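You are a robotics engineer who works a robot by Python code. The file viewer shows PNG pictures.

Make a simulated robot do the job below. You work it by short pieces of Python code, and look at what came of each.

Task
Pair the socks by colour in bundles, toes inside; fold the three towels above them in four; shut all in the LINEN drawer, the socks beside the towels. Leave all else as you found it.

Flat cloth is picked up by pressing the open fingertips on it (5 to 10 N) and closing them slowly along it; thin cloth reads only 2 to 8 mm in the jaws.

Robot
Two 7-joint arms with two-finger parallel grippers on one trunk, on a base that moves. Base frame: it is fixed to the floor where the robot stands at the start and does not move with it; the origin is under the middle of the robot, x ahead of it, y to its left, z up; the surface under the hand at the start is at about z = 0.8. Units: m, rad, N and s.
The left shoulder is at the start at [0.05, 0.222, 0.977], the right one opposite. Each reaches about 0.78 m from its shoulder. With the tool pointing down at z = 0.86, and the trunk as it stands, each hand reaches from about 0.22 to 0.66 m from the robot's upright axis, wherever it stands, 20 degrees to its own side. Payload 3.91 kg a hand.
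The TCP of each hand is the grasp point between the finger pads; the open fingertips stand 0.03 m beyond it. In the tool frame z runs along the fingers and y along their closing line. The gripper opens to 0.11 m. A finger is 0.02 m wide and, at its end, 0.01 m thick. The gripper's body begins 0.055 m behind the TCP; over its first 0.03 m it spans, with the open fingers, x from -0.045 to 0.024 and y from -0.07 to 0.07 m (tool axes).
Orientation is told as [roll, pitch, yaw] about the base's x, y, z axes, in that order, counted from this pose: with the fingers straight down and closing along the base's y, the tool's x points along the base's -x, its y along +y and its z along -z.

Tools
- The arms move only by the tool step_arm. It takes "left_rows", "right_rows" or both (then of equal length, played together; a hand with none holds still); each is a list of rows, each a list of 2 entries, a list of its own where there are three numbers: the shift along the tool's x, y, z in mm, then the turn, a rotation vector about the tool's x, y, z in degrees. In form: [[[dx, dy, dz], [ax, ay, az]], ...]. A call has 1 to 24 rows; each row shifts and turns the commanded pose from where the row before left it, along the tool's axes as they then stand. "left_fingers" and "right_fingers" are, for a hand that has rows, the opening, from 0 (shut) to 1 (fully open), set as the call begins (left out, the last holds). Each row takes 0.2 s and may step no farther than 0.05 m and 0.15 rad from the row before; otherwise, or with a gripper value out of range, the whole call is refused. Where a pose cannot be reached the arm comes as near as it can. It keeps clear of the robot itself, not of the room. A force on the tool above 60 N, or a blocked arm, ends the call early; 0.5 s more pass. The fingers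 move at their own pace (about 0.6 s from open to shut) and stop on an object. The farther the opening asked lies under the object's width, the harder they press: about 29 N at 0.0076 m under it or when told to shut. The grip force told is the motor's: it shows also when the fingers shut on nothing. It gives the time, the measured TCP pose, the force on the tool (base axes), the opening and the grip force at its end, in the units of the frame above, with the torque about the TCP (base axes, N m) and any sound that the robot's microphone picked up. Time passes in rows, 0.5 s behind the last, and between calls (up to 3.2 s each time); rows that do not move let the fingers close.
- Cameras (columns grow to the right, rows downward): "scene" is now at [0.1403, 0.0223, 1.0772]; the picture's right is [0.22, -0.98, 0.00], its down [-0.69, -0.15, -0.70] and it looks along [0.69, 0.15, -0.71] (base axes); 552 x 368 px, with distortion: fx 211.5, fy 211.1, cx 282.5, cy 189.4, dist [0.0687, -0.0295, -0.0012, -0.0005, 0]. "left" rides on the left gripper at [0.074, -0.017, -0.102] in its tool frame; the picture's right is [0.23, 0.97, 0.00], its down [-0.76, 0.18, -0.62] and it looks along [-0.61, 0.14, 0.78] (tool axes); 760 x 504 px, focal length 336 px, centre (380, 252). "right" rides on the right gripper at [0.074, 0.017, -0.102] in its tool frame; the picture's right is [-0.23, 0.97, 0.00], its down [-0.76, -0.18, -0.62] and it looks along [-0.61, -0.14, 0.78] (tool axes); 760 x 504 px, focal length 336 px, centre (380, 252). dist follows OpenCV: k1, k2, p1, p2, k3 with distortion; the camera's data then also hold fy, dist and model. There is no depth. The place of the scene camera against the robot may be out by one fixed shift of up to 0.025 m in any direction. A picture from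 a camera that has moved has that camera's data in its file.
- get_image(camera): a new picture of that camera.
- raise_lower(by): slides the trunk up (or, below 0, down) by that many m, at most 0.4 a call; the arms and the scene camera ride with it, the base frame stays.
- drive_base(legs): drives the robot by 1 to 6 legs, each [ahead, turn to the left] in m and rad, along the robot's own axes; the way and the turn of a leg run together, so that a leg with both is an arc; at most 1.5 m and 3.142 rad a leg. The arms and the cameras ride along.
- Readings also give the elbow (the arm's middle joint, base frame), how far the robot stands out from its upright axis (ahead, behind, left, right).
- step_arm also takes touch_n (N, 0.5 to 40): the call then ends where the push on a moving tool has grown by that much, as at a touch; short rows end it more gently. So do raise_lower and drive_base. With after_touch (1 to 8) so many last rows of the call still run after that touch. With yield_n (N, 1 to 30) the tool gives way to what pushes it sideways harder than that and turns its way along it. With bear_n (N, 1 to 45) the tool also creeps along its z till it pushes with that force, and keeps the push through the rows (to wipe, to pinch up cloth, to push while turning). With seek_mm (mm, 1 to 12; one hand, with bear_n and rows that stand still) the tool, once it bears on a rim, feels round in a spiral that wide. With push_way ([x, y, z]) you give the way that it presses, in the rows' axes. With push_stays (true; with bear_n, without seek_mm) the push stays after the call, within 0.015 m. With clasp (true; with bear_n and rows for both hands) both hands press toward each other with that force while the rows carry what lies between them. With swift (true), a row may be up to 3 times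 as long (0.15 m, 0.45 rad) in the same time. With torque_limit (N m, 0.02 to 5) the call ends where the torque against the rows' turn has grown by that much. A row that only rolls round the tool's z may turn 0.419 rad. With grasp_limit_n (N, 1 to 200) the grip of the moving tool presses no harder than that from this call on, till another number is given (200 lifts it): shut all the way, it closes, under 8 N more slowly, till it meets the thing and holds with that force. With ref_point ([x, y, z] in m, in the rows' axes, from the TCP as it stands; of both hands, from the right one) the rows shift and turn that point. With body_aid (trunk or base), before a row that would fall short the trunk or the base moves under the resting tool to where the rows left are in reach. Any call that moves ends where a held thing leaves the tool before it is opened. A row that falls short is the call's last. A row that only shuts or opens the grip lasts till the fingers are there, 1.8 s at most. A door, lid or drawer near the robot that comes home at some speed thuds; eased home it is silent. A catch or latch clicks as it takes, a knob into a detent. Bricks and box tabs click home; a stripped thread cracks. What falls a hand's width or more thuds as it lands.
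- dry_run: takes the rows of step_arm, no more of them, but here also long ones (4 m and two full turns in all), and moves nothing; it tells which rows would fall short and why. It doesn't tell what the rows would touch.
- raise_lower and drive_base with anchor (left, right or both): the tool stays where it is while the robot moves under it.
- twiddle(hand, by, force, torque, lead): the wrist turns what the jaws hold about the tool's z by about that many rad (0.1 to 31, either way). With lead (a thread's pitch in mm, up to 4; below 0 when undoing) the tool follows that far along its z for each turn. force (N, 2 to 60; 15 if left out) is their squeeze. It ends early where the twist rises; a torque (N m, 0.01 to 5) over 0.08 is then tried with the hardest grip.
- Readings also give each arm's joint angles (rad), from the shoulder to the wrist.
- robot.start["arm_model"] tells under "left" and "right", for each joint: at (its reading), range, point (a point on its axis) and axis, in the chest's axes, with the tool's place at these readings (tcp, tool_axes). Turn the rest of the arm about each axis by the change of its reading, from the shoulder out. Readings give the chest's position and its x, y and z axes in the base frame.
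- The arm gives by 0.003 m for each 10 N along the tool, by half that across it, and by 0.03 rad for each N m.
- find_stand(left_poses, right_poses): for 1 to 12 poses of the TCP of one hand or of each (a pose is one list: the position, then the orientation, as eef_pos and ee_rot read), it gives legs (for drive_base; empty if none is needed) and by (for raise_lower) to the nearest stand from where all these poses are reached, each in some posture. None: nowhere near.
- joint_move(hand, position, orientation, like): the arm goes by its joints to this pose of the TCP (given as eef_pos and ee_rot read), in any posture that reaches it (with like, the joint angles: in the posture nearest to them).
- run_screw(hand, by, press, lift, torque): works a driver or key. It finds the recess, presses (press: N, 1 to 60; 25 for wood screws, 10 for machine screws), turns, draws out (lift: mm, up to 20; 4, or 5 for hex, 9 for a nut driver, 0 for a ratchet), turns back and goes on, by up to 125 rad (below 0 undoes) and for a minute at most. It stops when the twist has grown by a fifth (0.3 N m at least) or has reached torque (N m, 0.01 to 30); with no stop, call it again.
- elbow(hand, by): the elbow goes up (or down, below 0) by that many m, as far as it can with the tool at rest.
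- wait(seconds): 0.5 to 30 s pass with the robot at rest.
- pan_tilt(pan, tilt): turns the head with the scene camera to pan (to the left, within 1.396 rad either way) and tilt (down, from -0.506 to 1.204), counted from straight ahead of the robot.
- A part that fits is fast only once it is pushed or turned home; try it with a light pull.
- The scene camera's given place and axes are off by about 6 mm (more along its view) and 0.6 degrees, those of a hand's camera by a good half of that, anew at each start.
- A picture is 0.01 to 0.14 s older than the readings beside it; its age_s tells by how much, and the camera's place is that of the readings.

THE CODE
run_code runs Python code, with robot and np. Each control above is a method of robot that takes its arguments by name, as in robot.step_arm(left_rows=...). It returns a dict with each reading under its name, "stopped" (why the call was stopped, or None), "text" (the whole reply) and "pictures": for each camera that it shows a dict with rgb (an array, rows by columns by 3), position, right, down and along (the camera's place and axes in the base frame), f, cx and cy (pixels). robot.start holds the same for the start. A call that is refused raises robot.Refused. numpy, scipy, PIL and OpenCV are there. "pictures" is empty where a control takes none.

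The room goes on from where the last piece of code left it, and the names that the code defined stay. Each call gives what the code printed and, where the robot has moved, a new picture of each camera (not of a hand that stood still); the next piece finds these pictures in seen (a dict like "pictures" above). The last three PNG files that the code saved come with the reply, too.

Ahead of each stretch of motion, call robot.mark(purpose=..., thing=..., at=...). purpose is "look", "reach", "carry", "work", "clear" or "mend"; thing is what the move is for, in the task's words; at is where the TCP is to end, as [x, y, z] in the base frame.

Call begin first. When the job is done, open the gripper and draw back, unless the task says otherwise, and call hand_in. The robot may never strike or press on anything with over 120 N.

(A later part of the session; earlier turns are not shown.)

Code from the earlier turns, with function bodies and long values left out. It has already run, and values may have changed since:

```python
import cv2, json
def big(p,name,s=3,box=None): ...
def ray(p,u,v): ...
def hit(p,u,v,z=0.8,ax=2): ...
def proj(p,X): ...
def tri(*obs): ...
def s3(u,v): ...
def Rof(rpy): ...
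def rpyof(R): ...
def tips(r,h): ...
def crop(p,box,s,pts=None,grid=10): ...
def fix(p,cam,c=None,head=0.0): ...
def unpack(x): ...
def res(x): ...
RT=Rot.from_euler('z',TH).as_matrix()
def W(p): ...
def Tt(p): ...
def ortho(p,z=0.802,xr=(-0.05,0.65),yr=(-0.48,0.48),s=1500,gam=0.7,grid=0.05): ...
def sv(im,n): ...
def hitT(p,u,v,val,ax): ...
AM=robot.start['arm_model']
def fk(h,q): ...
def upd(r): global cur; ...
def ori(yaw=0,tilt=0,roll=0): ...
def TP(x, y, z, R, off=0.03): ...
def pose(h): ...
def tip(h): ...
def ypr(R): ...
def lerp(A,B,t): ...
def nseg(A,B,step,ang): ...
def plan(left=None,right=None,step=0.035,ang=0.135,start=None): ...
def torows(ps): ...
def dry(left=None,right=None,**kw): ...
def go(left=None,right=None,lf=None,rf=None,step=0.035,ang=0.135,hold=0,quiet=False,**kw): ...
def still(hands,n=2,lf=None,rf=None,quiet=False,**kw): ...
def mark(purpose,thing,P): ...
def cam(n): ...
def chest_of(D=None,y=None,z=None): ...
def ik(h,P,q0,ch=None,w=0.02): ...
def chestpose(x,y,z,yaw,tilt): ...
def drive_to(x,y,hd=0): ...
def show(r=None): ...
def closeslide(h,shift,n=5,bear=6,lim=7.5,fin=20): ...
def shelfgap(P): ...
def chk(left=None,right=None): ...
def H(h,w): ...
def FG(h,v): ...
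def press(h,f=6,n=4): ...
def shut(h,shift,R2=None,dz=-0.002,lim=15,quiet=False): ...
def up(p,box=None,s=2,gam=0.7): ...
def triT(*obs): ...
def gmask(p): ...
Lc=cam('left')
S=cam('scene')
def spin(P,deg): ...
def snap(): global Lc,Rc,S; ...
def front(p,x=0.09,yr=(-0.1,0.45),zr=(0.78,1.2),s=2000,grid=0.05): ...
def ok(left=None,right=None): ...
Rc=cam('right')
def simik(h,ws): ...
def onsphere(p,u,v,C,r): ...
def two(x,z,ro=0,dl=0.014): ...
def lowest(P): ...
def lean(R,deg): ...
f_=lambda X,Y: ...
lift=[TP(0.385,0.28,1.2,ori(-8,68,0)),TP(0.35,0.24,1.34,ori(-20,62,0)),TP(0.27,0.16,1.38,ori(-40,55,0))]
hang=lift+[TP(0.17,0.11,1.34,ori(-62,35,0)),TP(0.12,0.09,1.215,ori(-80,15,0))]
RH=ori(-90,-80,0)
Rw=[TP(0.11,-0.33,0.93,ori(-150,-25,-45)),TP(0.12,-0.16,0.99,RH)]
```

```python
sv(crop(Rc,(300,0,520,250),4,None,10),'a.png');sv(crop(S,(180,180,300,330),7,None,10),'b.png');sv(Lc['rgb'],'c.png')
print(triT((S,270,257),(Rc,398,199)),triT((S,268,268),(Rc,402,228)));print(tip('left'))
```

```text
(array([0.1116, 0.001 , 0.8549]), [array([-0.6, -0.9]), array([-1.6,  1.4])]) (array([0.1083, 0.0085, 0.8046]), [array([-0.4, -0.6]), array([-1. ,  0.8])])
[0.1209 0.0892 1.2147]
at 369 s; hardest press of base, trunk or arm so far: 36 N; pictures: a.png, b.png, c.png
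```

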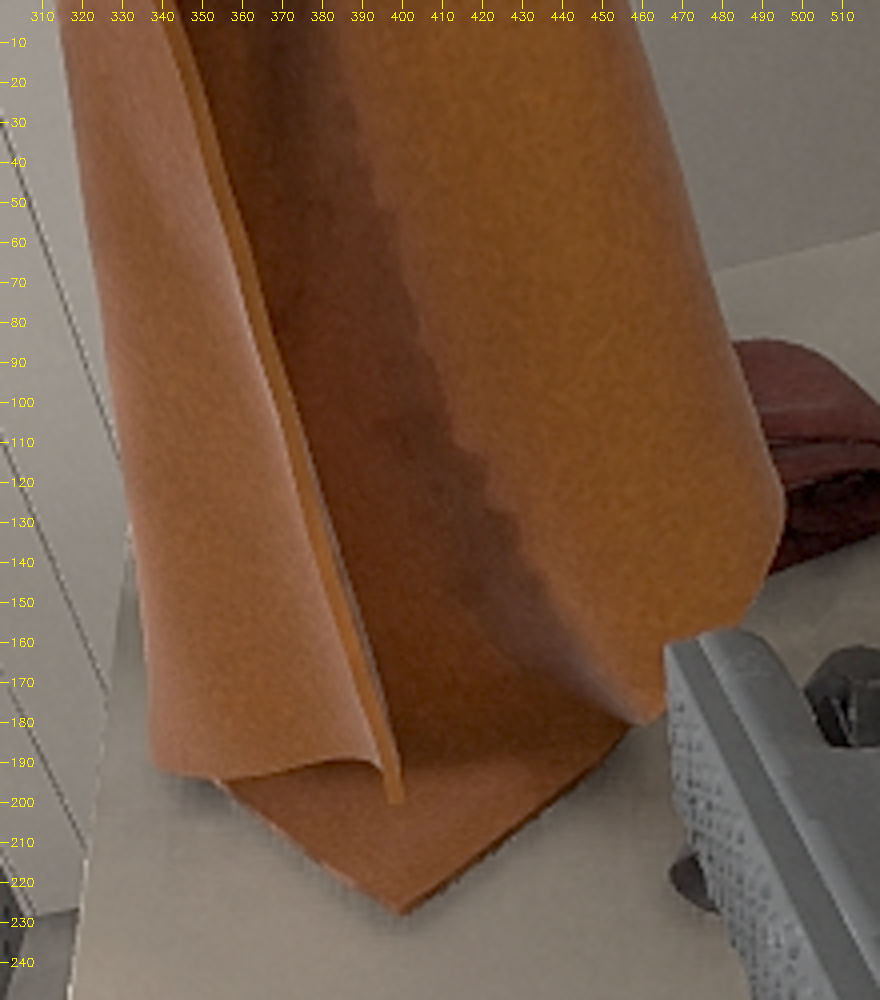

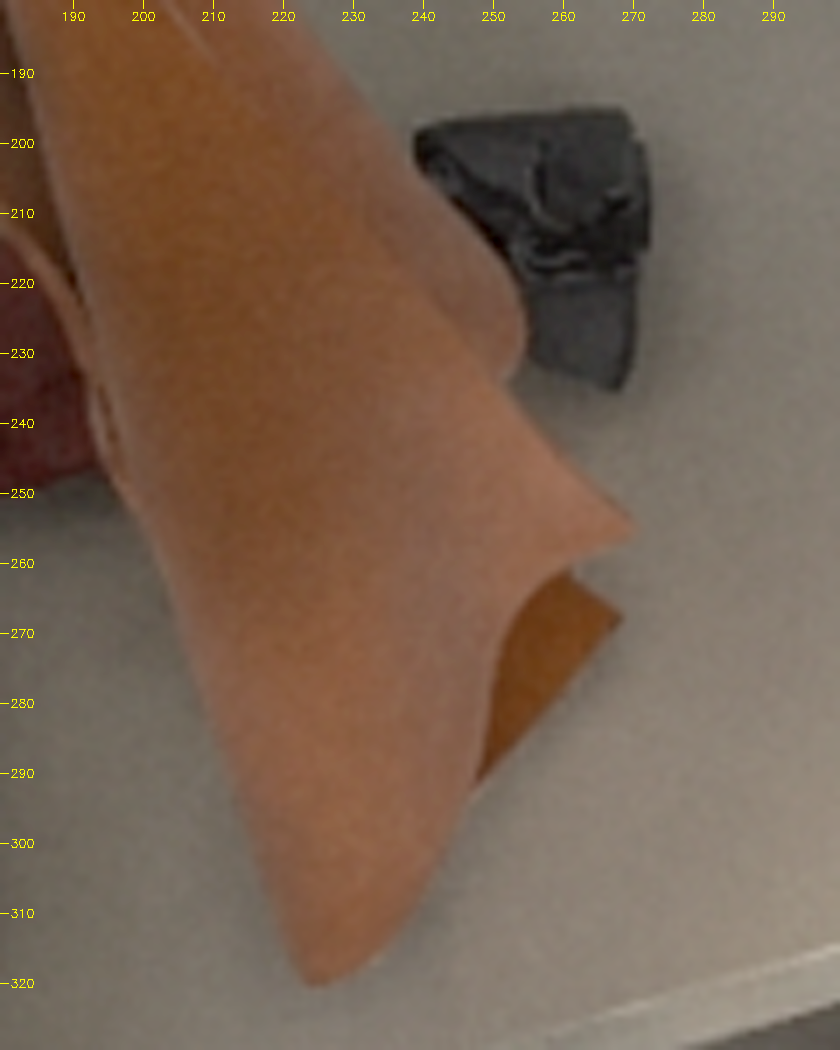

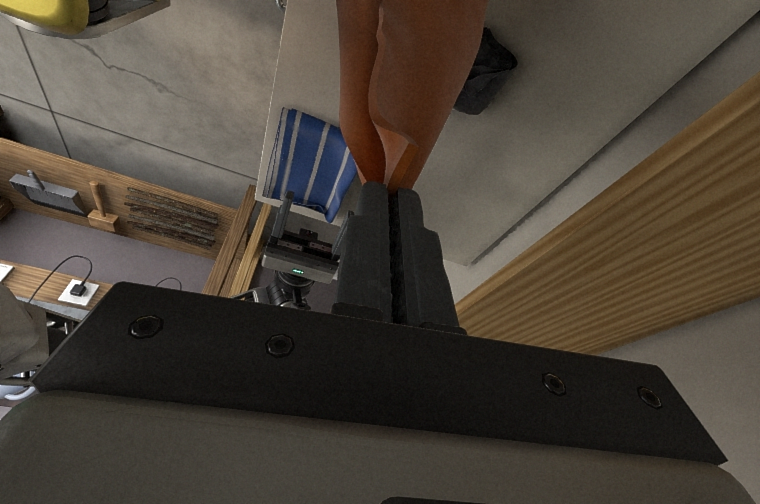

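```python
RH=ori(-90,-76,0);ax=RT.T@RH[:,2]
G=np.array([0.110,0.034,0.871]);st=G-0.06*ax
print(lowest(TP(*G,RH)))
simik('right',[TP(*st,RH),TP(*G,RH)]);ok(None,[TP(*st,RH),TP(*G,RH)])
mark('reach','orange towel',TP(*G,RH))
go(None,[TP(*st,RH)],rf=0.42,step=0.035)
snap();sv(crop(Rc,(250,0,530,260),4,None,10),'a.png');sv(crop(S,(200,200,330,330),7,None,10),'b.png')
```

```text
0.848
right q [ 0.62  0.83 -1.38  1.69 -0.54  0.59 -1.96] maxerr 0.0 elb [-0.05 -0.38  1.05] wrist [ 0.11 -0.18  0.92] wrist zmin 0.924
shelf gap {'right': np.float64(0.143)} DRY every row is in reach
rows 5
t 370.2 stopped: None
  left tip [0.1208 0.0892 1.2148] ypr [-80.   14.7  -0.1] F [1.1, 1.8, 0.5] w 0.0026 g 20.3 q [1.8, 0.52, -1.13, 1.89, 1.95, -1.76, 0.09] elb [0.07 0.4  1.3 ]
  right tip [ 0.1097 -0.0235  0.8854] ypr [-89.6 -76.1   0.2] F [-0.4, 1.2, 0.4] w 0.0462 g 0.1 q [0.58, 0.97, -1.29, 1.72, -0.5, 0.72, -1.99] elb [-0.07 -0.41  1.08]
at 370 s; hardest press of base, trunk or arm so far: 36 N; pictures: scene, right, a.png, b.png
```

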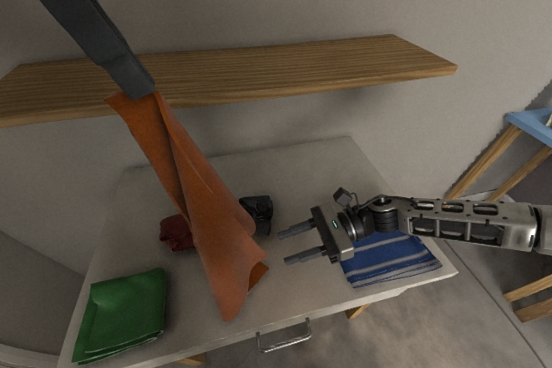

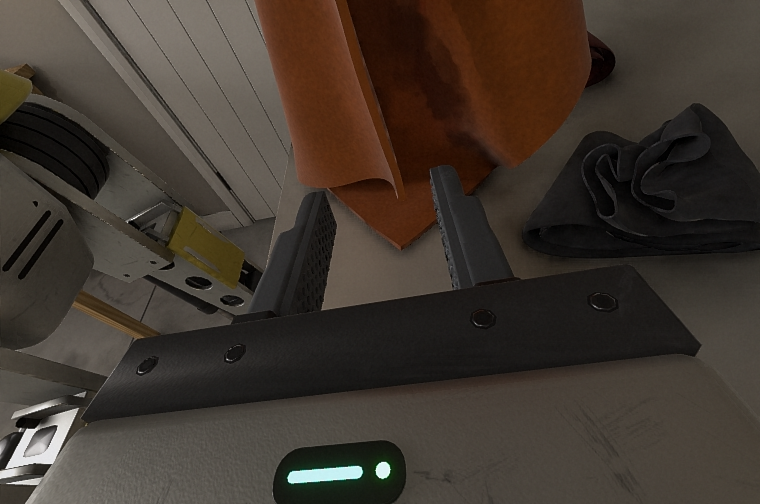

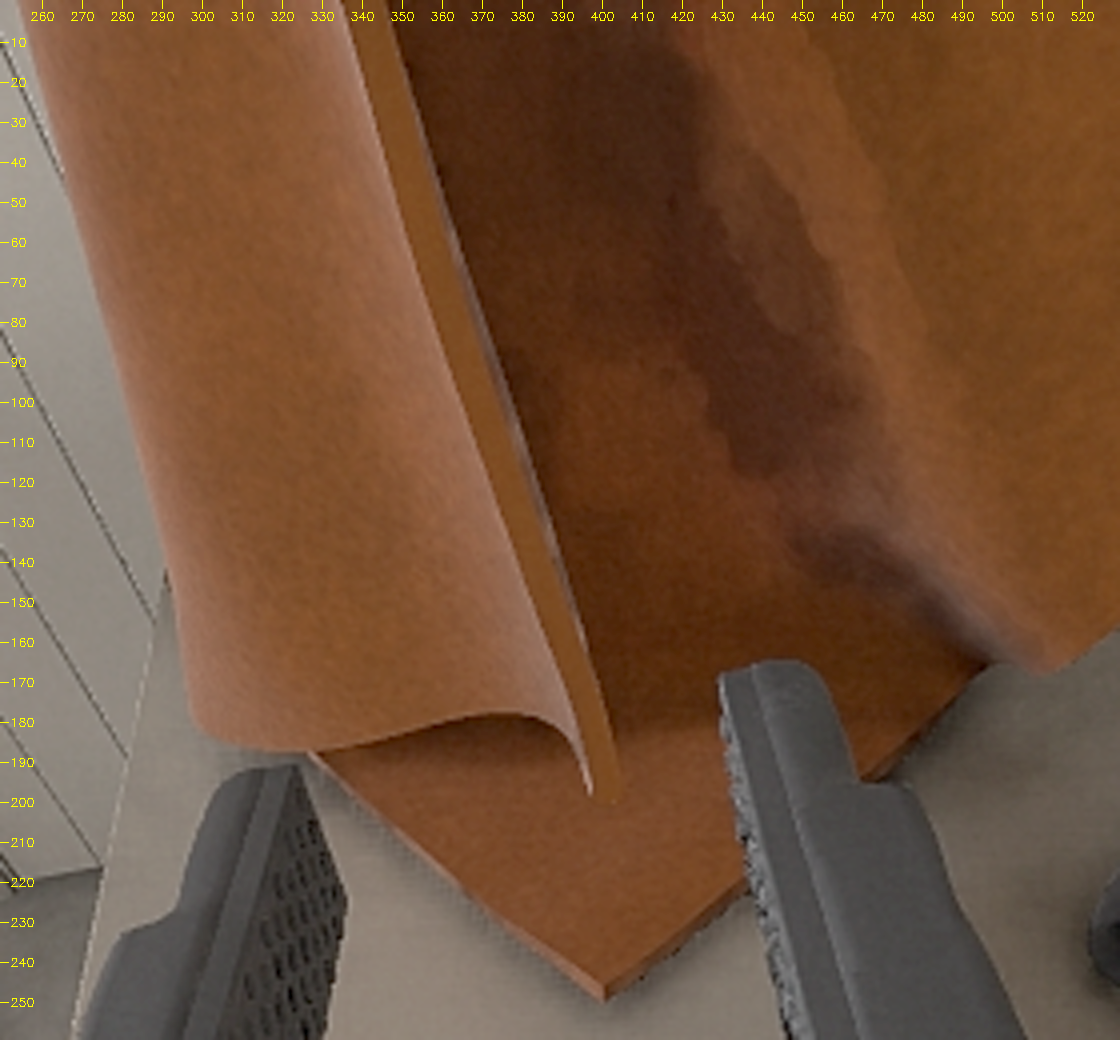

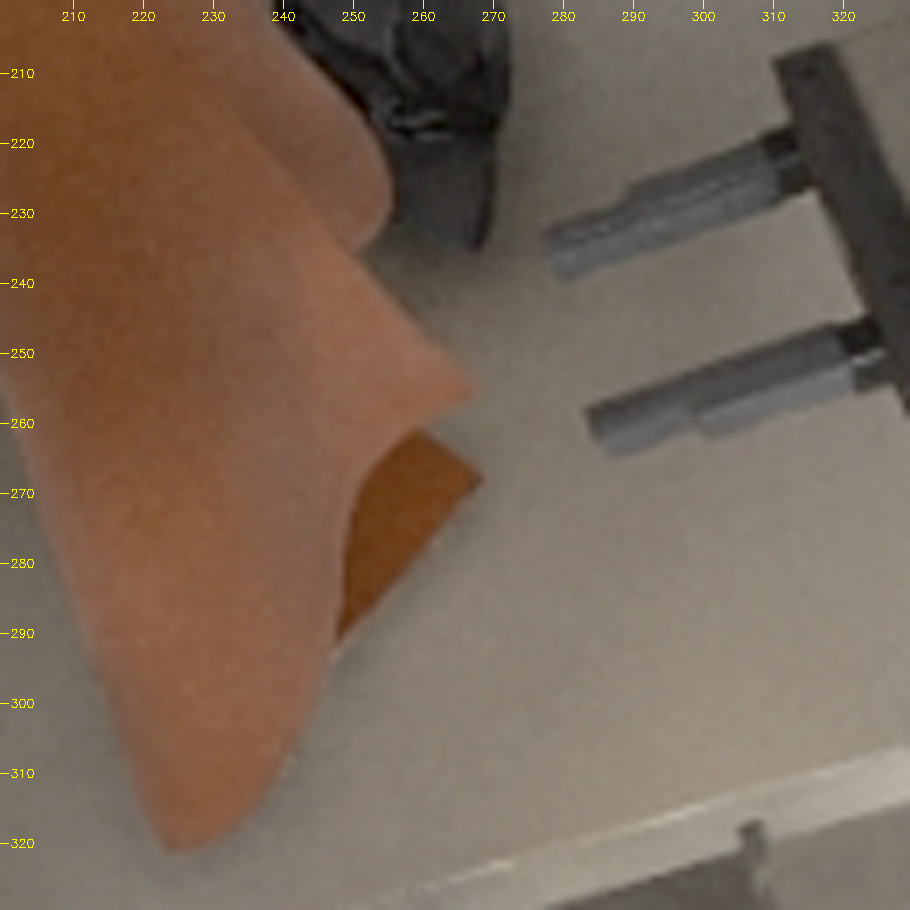

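```python
print(triT((S,267.5,255.5),(Rc,400,199)),triT((S,253,265),(Rc,385,179)),triT((S,249,275),(Rc,362,179)),triT((S,251,236),(Rc,368,85)))
```

```text
(array([0.1144, 0.0049, 0.8544]), [array([-0.1, -0.1]), array([-0.4,  0.3])]) (array([0.1056, 0.0386, 0.8432]), [array([0.1, 0.1]), array([ 0.3, -0.3])]) (array([0.0887, 0.0499, 0.838 ]), [array([0.1, 0.2]), array([ 0.4, -0.5])]) (array([0.1205, 0.0272, 0.9183]), [array([2.8, 5.2]), array([ 16.4, -20.1])])
at 370 s; hardest press of base, trunk or arm so far: 36 N; pictures: none, as the robot has not moved
```

```python
G=np.array([0.111,0.038,0.864]);print(lowest(TP(*G,RH)))
ok(None,[TP(*G,RH)])
go(None,[TP(*G,RH)],step=0.016,quiet=True)
still(['right'],4,rf=0,grasp_limit_n=200)
snap();sv(crop(Rc,(250,60,530,300),4,None,10),'a.png')
```

```text
0.841
shelf gap {'right': np.float64(0.203)} DRY every row is in reach
t 372.9 stopped: None
  left tip [0.1209 0.0892 1.2147] ypr [-80.   14.7  -0.1] F [1.0, 1.8, 0.8] w 0.0026 g 20.3 q [1.8, 0.52, -1.13, 1.89, 1.95, -1.76, 0.09] elb [0.07 0.4  1.3 ]
  right tip [0.1115 0.0375 0.8636] ypr [-90.8 -76.1  -0.5] F [1.3, -0.8, -0.4] w 0.0033 g 29.9 q [0.6, 0.8, -1.36, 1.66, -0.54, 0.59, -1.97] elb [-0.05 -0.38  1.05]
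at 373 s; hardest press of base, trunk or arm so far: 36 N; pictures: scene, right, a.png
```

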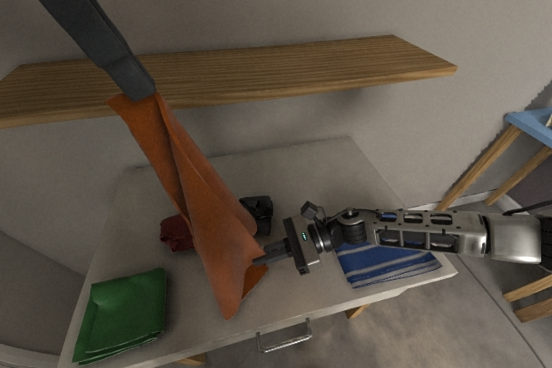

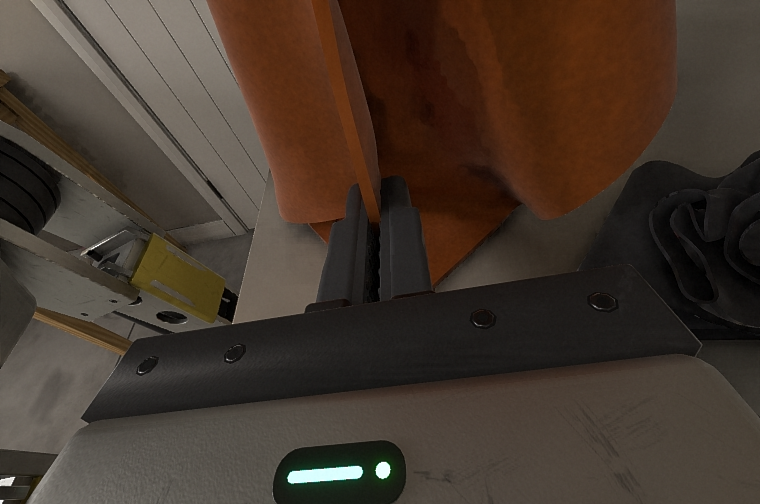

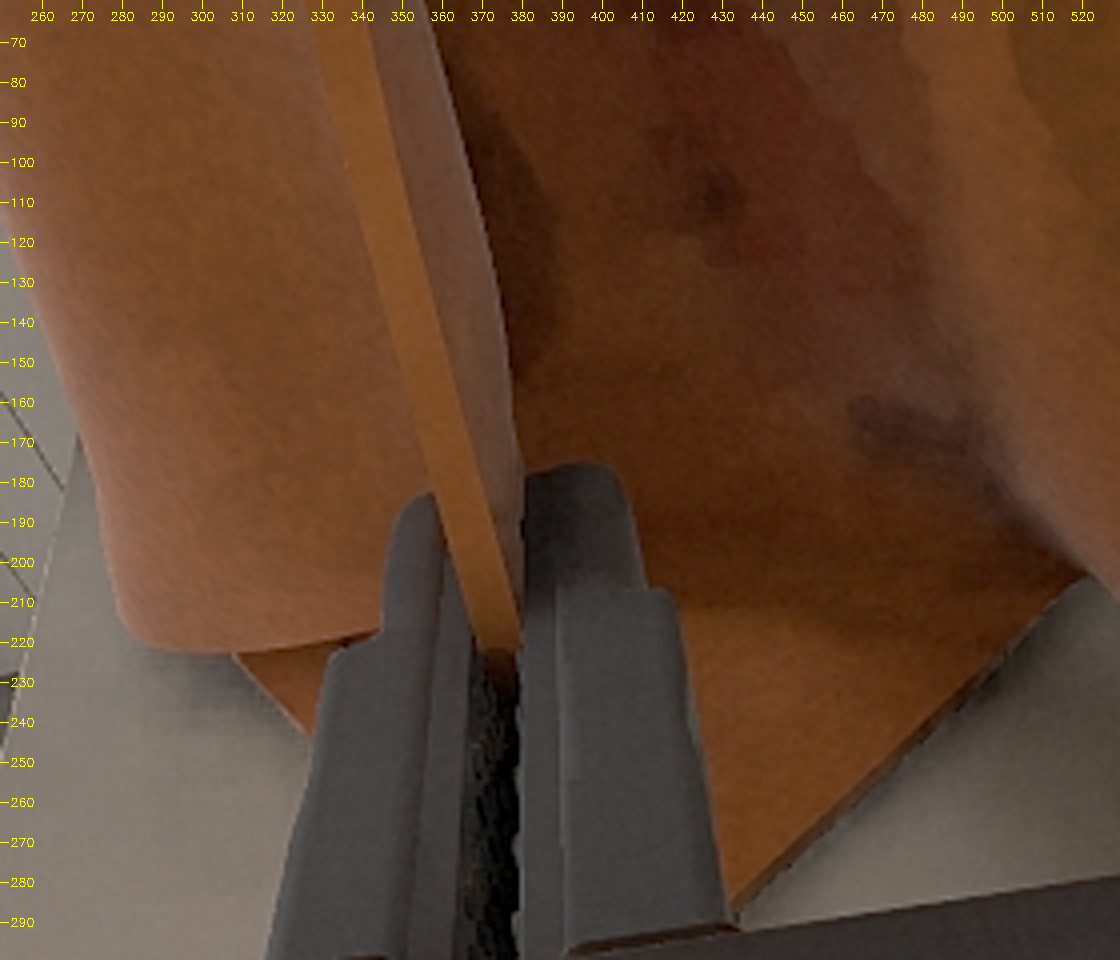

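```python
OL=ori(-90,15,0);OR=ori(-90,-25,0)
Lw=[TP(0.11,0.15,1.21,ori(-85,15,0)),TP(0.085,0.243,1.15,lean(OL,-5))]
Rw=[TP(0.10,-0.03,1.02,ori(-90,-55,0)),TP(0.085,-0.090,1.137,lean(OR,-5))]
simik('left',Lw);simik('right',Rw);ok(Lw,Rw)
mark('work','orange towel',Rw[-1])
go(Lw,Rw,step=[0.025,0.018],quiet=True)
upd(robot.wait(seconds=3));show()
snap();sv(front(S,0.085,(-0.2,0.35),(0.78,1.22),2000),'a.png')
```

```text
left q [ 1.54  1.08 -1.03  2.13  2.05 -1.81 -0.39] maxerr 0.0 elb [-0.03  0.52  1.23] wrist [0.1  0.3  1.36] wrist zmin 1.362
right q [ 2.    1.09 -1.64  2.2  -0.97  1.34 -0.43] maxerr 0.0001 elb [-0.03 -0.43  1.29] wrist [ 0.1  -0.18  1.34] wrist zmin 0.942
shelf gap {'left': np.float64(0.185), 'right': np.float64(0.147)} DRY every row is in reach
t 380.4 stopped: None
  left tip [0.0848 0.2426 1.1493] ypr [-88.5  14.9  -4.9] F [0.6, 0.4, 1.0] w 0.0026 g 20.7 q [1.52, 1.08, -1.0, 2.14, 2.05, -1.82, -0.38] elb [-0.03  0.52  1.23]
  right tip [ 0.0851 -0.0891  1.1376] ypr [-92.2 -24.9  -5.4] F [1.1, 0.3, -0.5] w 0.003 g 28.8 q [2.0, 1.09, -1.64, 2.2, -0.96, 1.34, -0.43] elb [-0.03 -0.43  1.29]
at 381 s; hardest press of base, trunk or arm so far: 36 N; pictures: scene, right, left, a.png
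```

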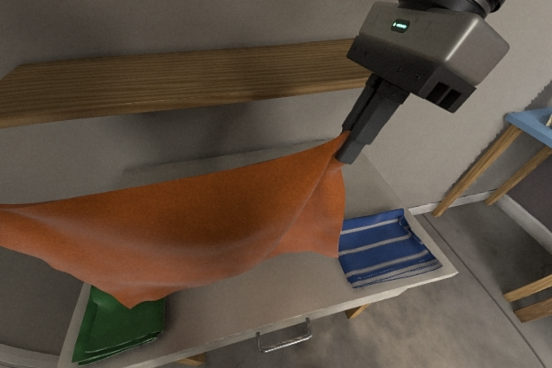

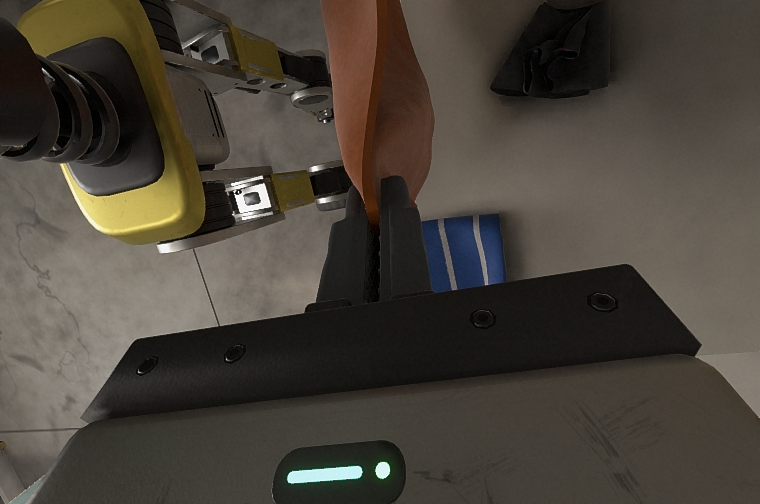

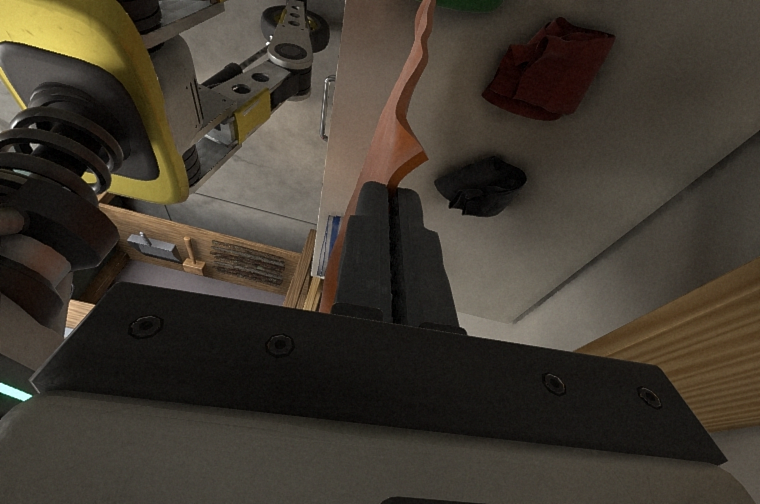

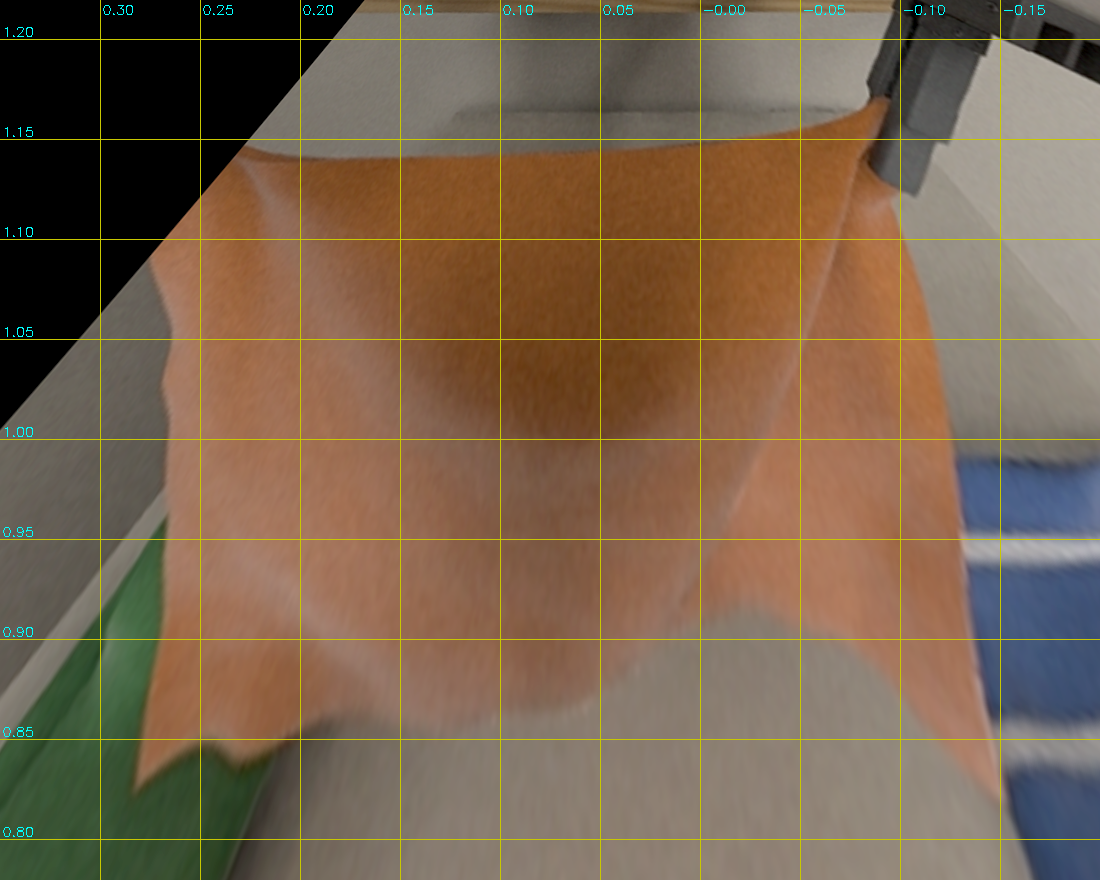

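```python
OL=ori(-90,20,0);OR=ori(-90,-18,0)
def both(x,z,ln,yl=0.243,yr=-0.099,dzl=0.0,dxl=0.0,dxr=0.0):
    return TP(x+dxl,yl,z+dzl,lean(OL,ln)),TP(x+dxr,yr,z-0.018*np.cos(np.radians(ln)),lean(OR,ln))
pts=[both(0.03,1.125,-18),both(0.026,1.10,-20),both(0.11,1.015,-18,dzl=0.005),both(0.188,0.945,-12,dzl=0.008)]
back=[both(0.15,0.935,5,dzl=0.008),both(0.095,0.895,25,dzl=0.01),both(0.045,0.835,42,dzl=0.02,dxr=0.012)]
Lw=[p[0] for p in pts];Rw=[p[1] for p in pts]
Lb=[p[0] for p in back];Rb=[p[1] for p in back]
for k in(2,4):simik('left',Lw[:k]);simik('right',Rw[:k])
simik('left',Lw+Lb);simik('right',Rw+Rb)
chk(Lw+Lb,Rw+Rb)
print(lowest(Lb[-1]),lowest(Rb[-1]))
snap();sv(front(S,0.085,(-0.2,0.35),(0.78,1.22),2000),'a.png')
```

```text
left q [ 1.34  1.22 -1.05  2.24  2.18 -1.71 -0.4 ] maxerr 0.0 elb [-0.07  0.54  1.21] wrist [0.1  0.32 1.29] wrist zmin 1.294
right q [ 1.91  1.07 -1.74  2.28 -0.93  1.39 -0.35] maxerr 0.0 elb [-0.02 -0.43  1.28] wrist [ 0.1  -0.17  1.28] wrist zmin 1.28
left q [ 1.15  0.91 -1.23  1.67  1.72 -1.52 -0.84] maxerr 0.0 elb [-0.    0.49  1.15] wrist [0.23 0.32 1.16] wrist zmin 1.155
right q [ 1.57  0.78 -1.88  1.68 -1.22  1.16 -0.76] maxerr 0.0 elb [ 0.05 -0.37  1.22] wrist [ 0.23 -0.17  1.13] wrist zmin 1.132
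left q [ 0.31  1.4  -1.49  2.43 -0.48 -0.71  0.23] maxerr 0.0002 elb [-0.16  0.55  1.16] wrist [-0.09  0.32  1.01] wrist zmin 1.009
right q [-0.77 -0.05 -0.03  2.33 -2.78  0.88 -1.85] maxerr 0.0044 elb [-0.37 -0.17  1.  ] wrist [-0.08 -0.17  0.98] wrist zmin 0.977
shelf gap {'left': np.float64(0.036), 'right': np.float64(0.041)} DRY right hand would fall short: row 7 (row 7: joint 5 at its end (1 is at the shoulder); short by 0.044 m and 0.175 rad; another posture of the arm reaches the last pose; with body_aid the robot looks for a place from which the rows are in reach)
0.905 0.861
at 381 s; hardest press of base, trunk or arm so far: 36 N; pictures: scene, a.png
```

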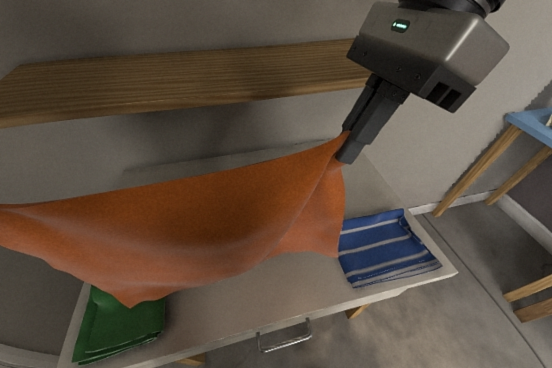

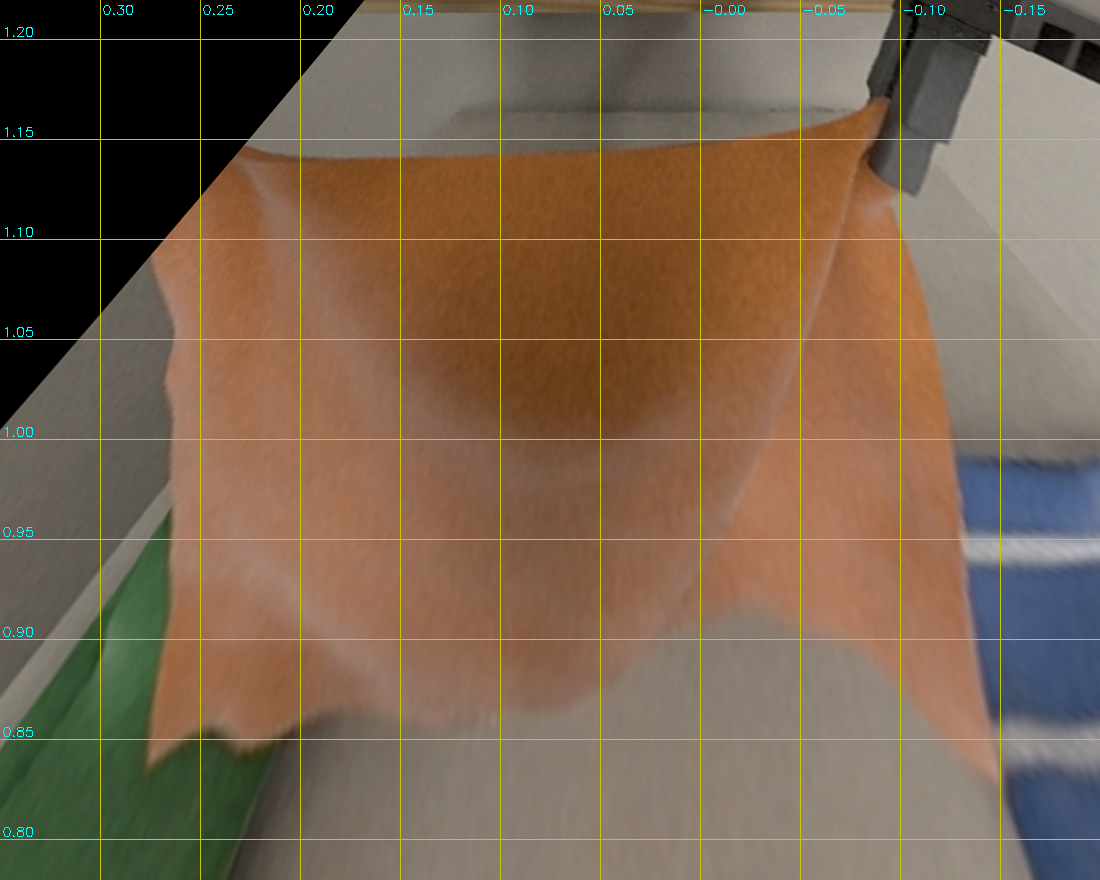

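```python
def both(x,z,ln,tr=-18,yl=0.243,yr=-0.099,dzl=0.0,dxr=0.0,lnr=None,tl=20):
    lnr=ln if lnr is None else lnr
    Rr=lean(ori(-90,tr,0),lnr);Rl=lean(ori(-90,tl,0),ln)
    # right: keep the hem point (0.028 up the finger, 0.01 to its inner side) where the left one is
    hp=np.array([x+dxr,yr+0.001,z+0.012]);t=hp+RT.T@(Rr@np.array([0.01,0,0.028]))
    return TP(x,yl,z+dzl,Rl),TP(*t,Rr)
print(Tt(both(0.03,1.125,-18)[1][0]+0.03*both(0.03,1.125,-18)[1][1][:,2]))
pts=[both(0.03,1.125,-16,tr=-14),both(0.026,1.10,-18,tr=-14),both(0.11,1.015,-12,tr=-14,dzl=0.005),both(0.188,0.945,-4,tr=-14,dzl=0.008)]
Lw=[p[0] for p in pts];Rw=[p[1] for p in pts]
for tr,lr in((-45,38),(-35,30),(0,40),(10,42)):
    back=[both(0.15,0.935,8,dzl=0.008,tr=-14+(tr+14)*.5),both(0.095,0.895,25,dzl=0.01,tr=tr,lnr=lr*.6),both(0.045,0.835,40,dzl=0.02,dxr=-0.005,tr=tr,lnr=lr)]
    Lb=[p[0] for p in back];Rb=[p[1] for p in back]
    print(tr,lr);simik('right',Rw+Rb);chk(Lw+Lb,Rw+Rb);print(lowest(Rb[-1]))
```

```text
[ 0.0227 -0.0798  1.1146]
-45 38
right q [-0.13  1.16 -0.9   2.2  -2.82  0.18 -0.6 ] maxerr 0.0002 elb [-0.18 -0.45  1.09] wrist [-0.05 -0.23  0.96] wrist zmin 0.96
shelf gap {'left': np.float64(0.05), 'right': np.float64(0.061)} DRY every row is in reach
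0.832
-35 30
right q [-0.04  1.12 -0.94  2.3  -2.83  0.53 -0.47] maxerr 0.0002 elb [-0.17 -0.44  1.08] wrist [-0.04 -0.2   0.99] wrist zmin 0.988
shelf gap {'left': np.float64(0.05), 'right': np.float64(0.061)} DRY every row is in reach
0.855
0 40
right q [ 1.38  0.22 -2.52  2.32 -2.83  1.65  0.98] maxerr 0.0223 elb [ 0.11 -0.23  1.16] wrist [-0.08 -0.07  1.  ] wrist zmin 1.005
shelf gap {'left': np.float64(0.05), 'right': np.float64(0.061)} DRY right hand would fall short: row 7 (row 7: joint 3, 5 at its end (1 is at the shoulder); short by 0.022 m and 0.07 rad; another posture of the arm reaches the last pose; with body_aid the robot looks for a place from which the rows are in reach)
0.891
10 42
right q [ 1.32  0.16 -2.53  2.26 -2.78  1.78  1.03] maxerr 0.0001 elb [ 0.1  -0.21  1.14] wrist [-0.09 -0.05  0.99] wrist zmin 0.986
shelf gap {'left': np.float64(0.05), 'right': np.float64(0.061)} DRY every row is in reach
0.874
at 381 s; hardest press of base, trunk or arm so far: 36 N; pictures: scene
```

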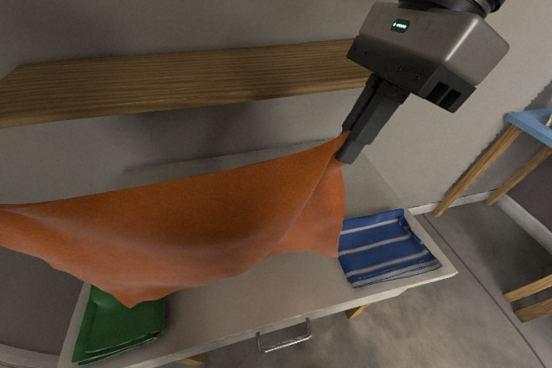

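```python
def both(x,z,ln,tr=-18,yl=0.243,yr=-0.099,dzl=0.0,dxr=0.0,lnr=None,tl=20):
    lnr=ln if lnr is None else lnr
    Rr=lean(ori(-90,tr,0),lnr);Rl=lean(ori(-90,tl,0),ln)
    hp=np.array([x+dxr,yr,z+0.012]);t=hp+RT.T@(Rr@np.array([-0.01,0,0.028]))
    return TP(x,yl,z+dzl,Rl),TP(*t,Rr)
P0=both(0.04,1.125,-14,tr=-10,dxr=0.004)
print(Tt(P0[1][0]+0.03*P0[1][1][:,2]));ok([P0[0]],[P0[1]])
mark('work','orange towel',P0[1])
go([P0[0]],[P0[1]],step=0.008,ang=0.04,quiet=True)
upd(robot.wait(seconds=2));show()
snap();sv(ortho(S,0.835,(-0.05,0.25),(-0.2,0.35),2000,0.6,0.05),'a.png')
```

```text
[ 0.0369 -0.104   1.1086]
shelf gap {'left': np.float64(0.185), 'right': np.float64(0.172)} DRY every row is in reach
t 385.1 stopped: None
  left tip [0.0397 0.243  1.1252] ypr [-85.1  19.3 -15.1] F [-0.1, 0.7, -0.9] w 0.0026 g 19.8 q [1.41, 1.2, -0.99, 2.22, 2.18, -1.74, -0.39] elb [-0.06  0.54  1.22]
  right tip [ 0.037  -0.1047  1.1089] ypr [-92.6  -9.6 -14.5] F [1.4, 1.8, 0.0] w 0.003 g 28.7 q [2.01, 0.97, -1.69, 2.26, -0.94, 1.51, -0.27] elb [-0.01 -0.41  1.3 ]
at 386 s; hardest press of base, trunk or arm so far: 36 N; pictures: scene, right, left, a.png
```

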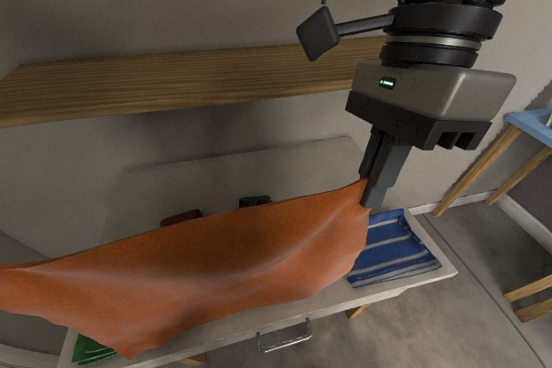

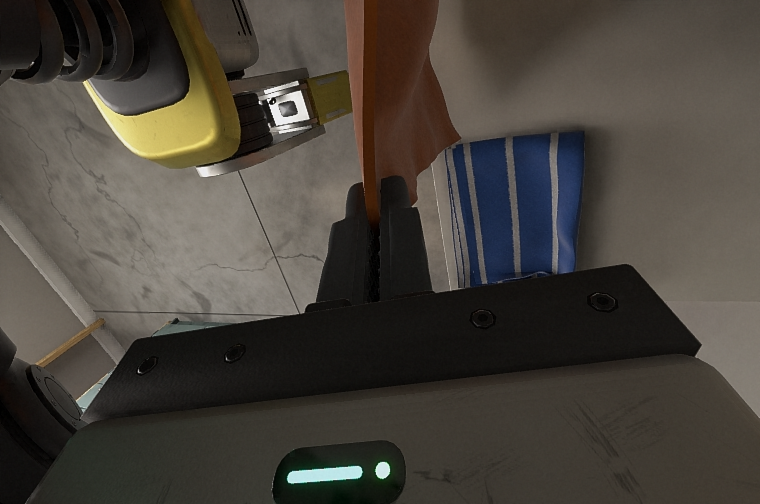

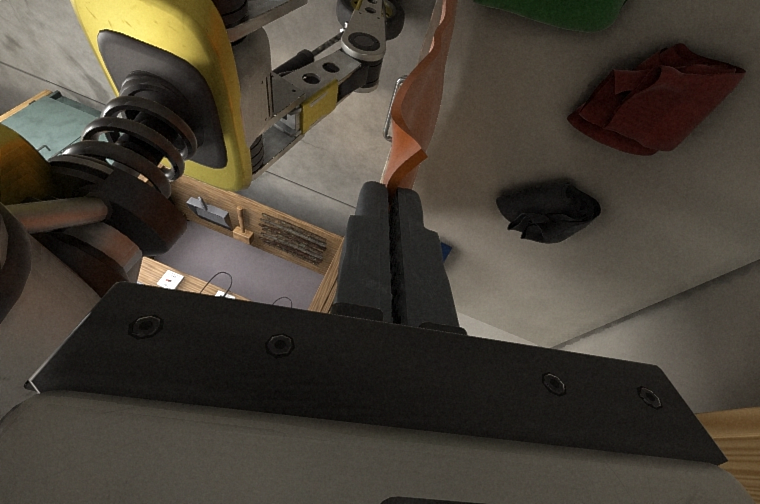

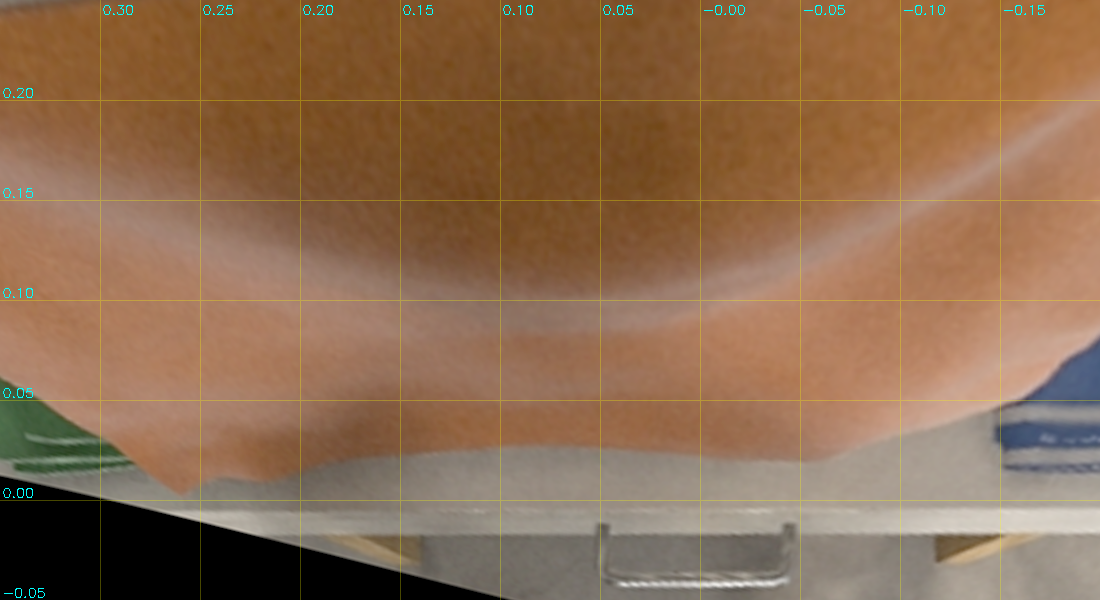

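```python
print(triT((S,347,275),(Rc,459,138)))
pts=[both(0.046,1.095,-15,tr=-10,dxr=0.0,dzl=0.005),both(0.12,1.018,-10,tr=-10,dzl=0.008),both(0.192,0.948,-4,tr=-10,dzl=0.010)]
Lw=[p[0] for p in pts];Rw=[p[1] for p in pts];ok(Lw,Rw)
mark('work','orange towel',Rw[-1])
go(Lw,Rw,step=[0.008,0.014,0.014])
snap();sv(ortho(S,0.805,(-0.05,0.25),(-0.2,0.35),2000,0.6,0.05),'a.png')
```

```text
(array([ 0.0416, -0.1449,  0.8401]), [array([-2.4, -0.2]), array([-1.2,  4.3])])
shelf gap {'left': np.float64(0.046), 'right': np.float64(0.059)} DRY every row is in reach
rows 20
t 391.2 stopped: None
  left tip [0.1918 0.2434 0.9582] ypr [-88.6  20.1  -4.4] F [-0.7, 1.3, 1.7] w 0.0026 g 20.2 q [1.14, 0.98, -1.22, 1.78, 1.64, -1.42, -0.82] elb [-0.02  0.5   1.16]
  right tip [ 0.1902 -0.104   0.9311] ypr [-90.4  -9.8  -4. ] F [1.0, -0.3, -0.2] w 0.003 g 29.2 q [1.63, 0.76, -1.91, 1.81, -1.44, 1.16, -0.57] elb [ 0.05 -0.37  1.23]
at 392 s; hardest press of base, trunk or arm so far: 36 N; pictures: scene, right, left, a.png
```

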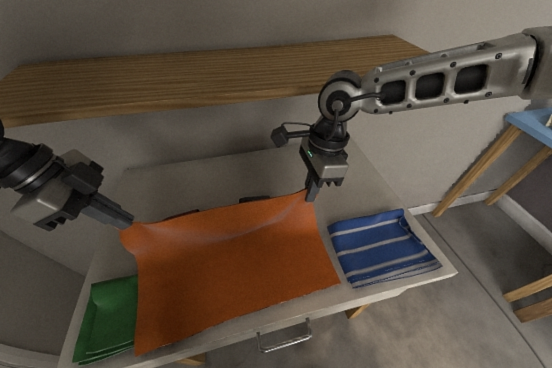

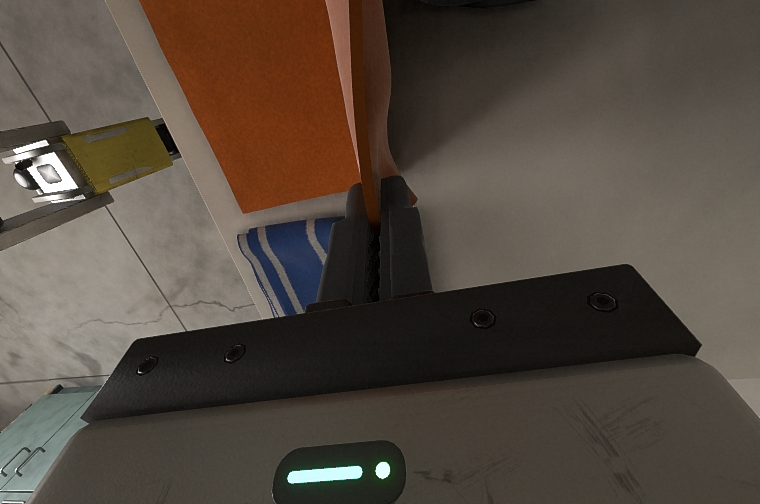

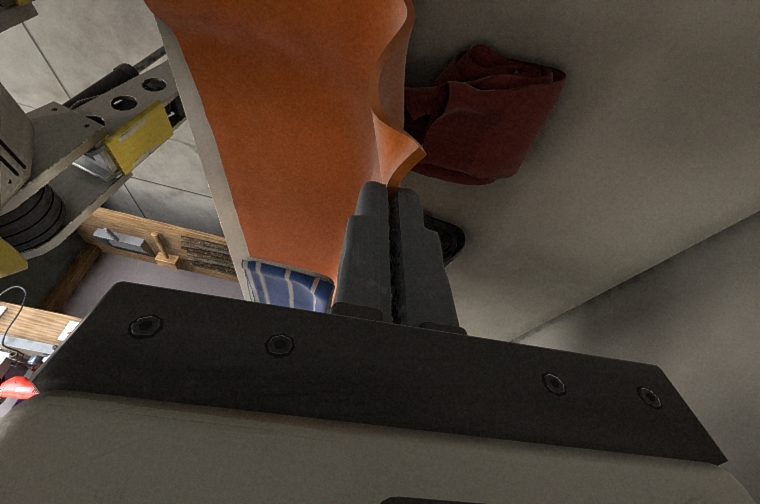

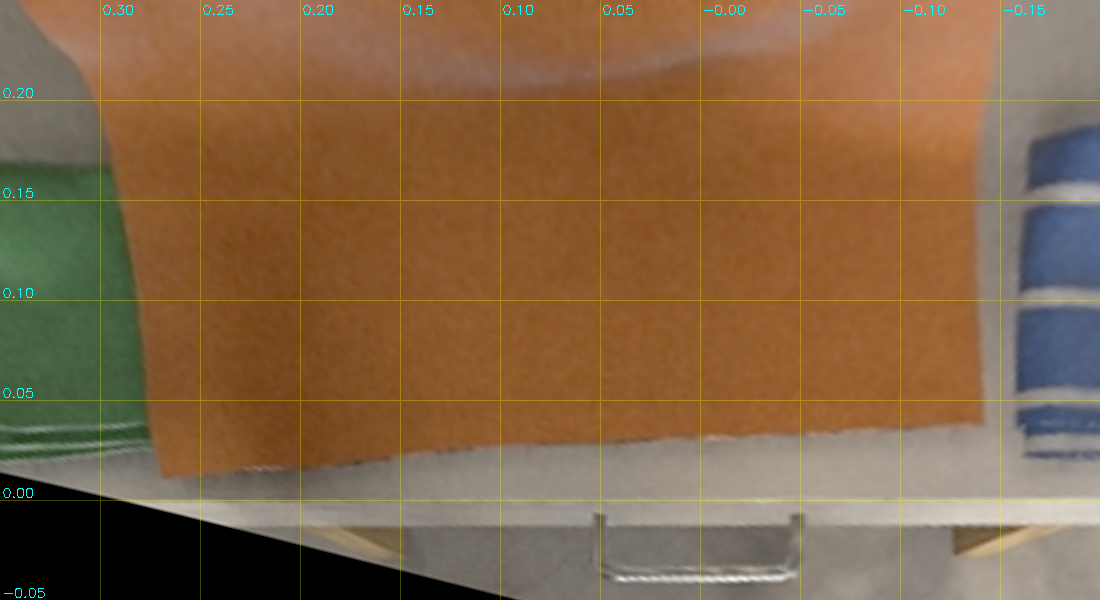

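```python
sv(front(S,0.192,(-0.2,0.35),(0.8,1.02),2000),'a.png')
back=[both(0.145,0.932,8,dzl=0.012,tr=-22,dxr=0.006,yl=0.240,yr=-0.104),both(0.085,0.892,25,dzl=0.014,tr=-32,lnr=18,dxr=0.010,yl=0.237,yr=-0.110),both(0.028,0.828,40,dzl=0.018,dxr=0.012,tr=-35,lnr=30,yl=0.234,yr=-0.114)]
Lb=[p[0] for p in back];Rb=[p[1] for p in back]
print(Tt(Rb[-1][0]+0.03*Rb[-1][1][:,2]),lowest(Rb[-1]))
simik('left',Lb);simik('right',Rb);chk(Lb,Rb)
print(hitT(Lc,146,3,0.82,2),hitT(Rc,243,213,0.803,2),triT((S,135.5,355),(Lc,146,3)))
```

```text
[ 0.0543 -0.1061  0.8152] 0.831
left q [ 0.32  1.36 -1.55  2.43 -0.49 -0.76  0.23] maxerr 0.0062 elb [-0.16  0.55  1.15] wrist [-0.1   0.31  1.  ] wrist zmin 1.004
right q [ 0.03  1.22 -1.03  2.21 -2.83  0.37 -0.42] maxerr 0.0002 elb [-0.16 -0.45  1.11] wrist [-0.04 -0.23  0.97] wrist zmin 0.971
shelf gap {'left': np.float64(0.046), 'right': np.float64(0.059)} DRY every row is in reach
[0.0106 0.2176 0.82  ] [ 0.0371 -0.1388  0.803 ] (array([0.0152, 0.2385, 0.8432]), [array([ 7.5, -9. ]), array([-26. , -20.5])])
at 392 s; hardest press of base, trunk or arm so far: 36 N; pictures: scene, a.png
```

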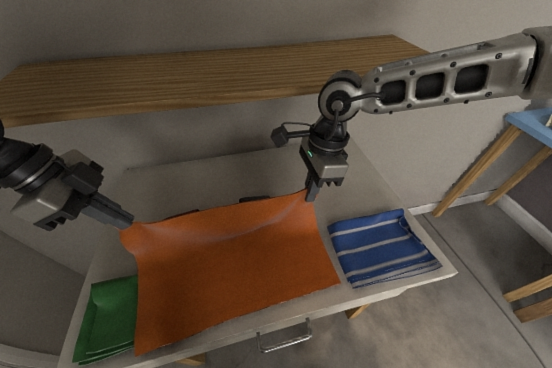

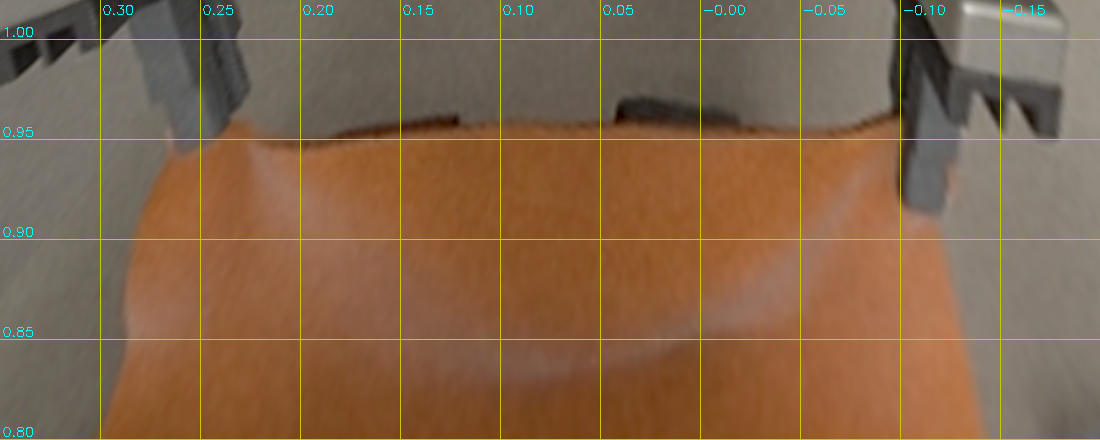

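```python
back=[both(0.145,0.932,8,dzl=0.012,tr=-22,dxr=0.006,yl=0.241,yr=-0.106),both(0.085,0.892,23,dzl=0.014,tr=-32,lnr=18,dxr=0.012,yl=0.238,yr=-0.112),both(0.026,0.831,36,dzl=0.014,dxr=0.015,tr=-35,lnr=30,yl=0.235,yr=-0.116,tl=24)]
Lb=[p[0] for p in back];Rb=[p[1] for p in back]
ok(Lb,Rb)
mark('work','orange towel',Rb[-1])
go(Lb,Rb,step=0.014,ang=0.08)
snap();sv(ortho(S,0.81,(-0.05,0.25),(-0.2,0.35),2000,0.6,0.05),'a.png')
```

```text
shelf gap {'left': np.float64(0.046), 'right': np.float64(0.059)} DRY every row is in reach
rows 17
t 395.9 stopped: None
  left tip [0.026  0.2339 0.8451] ypr [-104.4   19.1   38.2] F [2.5, 0.7, 2.1] w 0.0026 g 19.4 q [0.3, 1.41, -1.46, 2.42, -0.35, -0.61, 0.17] elb [-0.16  0.56  1.16]
  right tip [ 0.0564 -0.1075  0.8179] ypr [-70.8 -29.6  35.6] F [-0.3, 0.1, -0.6] w 0.003 g 29.1 q [0.04, 1.23, -1.04, 2.22, -2.85, 0.37, -0.39] elb [-0.16 -0.45  1.11]
at 396 s; hardest press of base, trunk or arm so far: 36 N; pictures: scene, right, left, a.png
```

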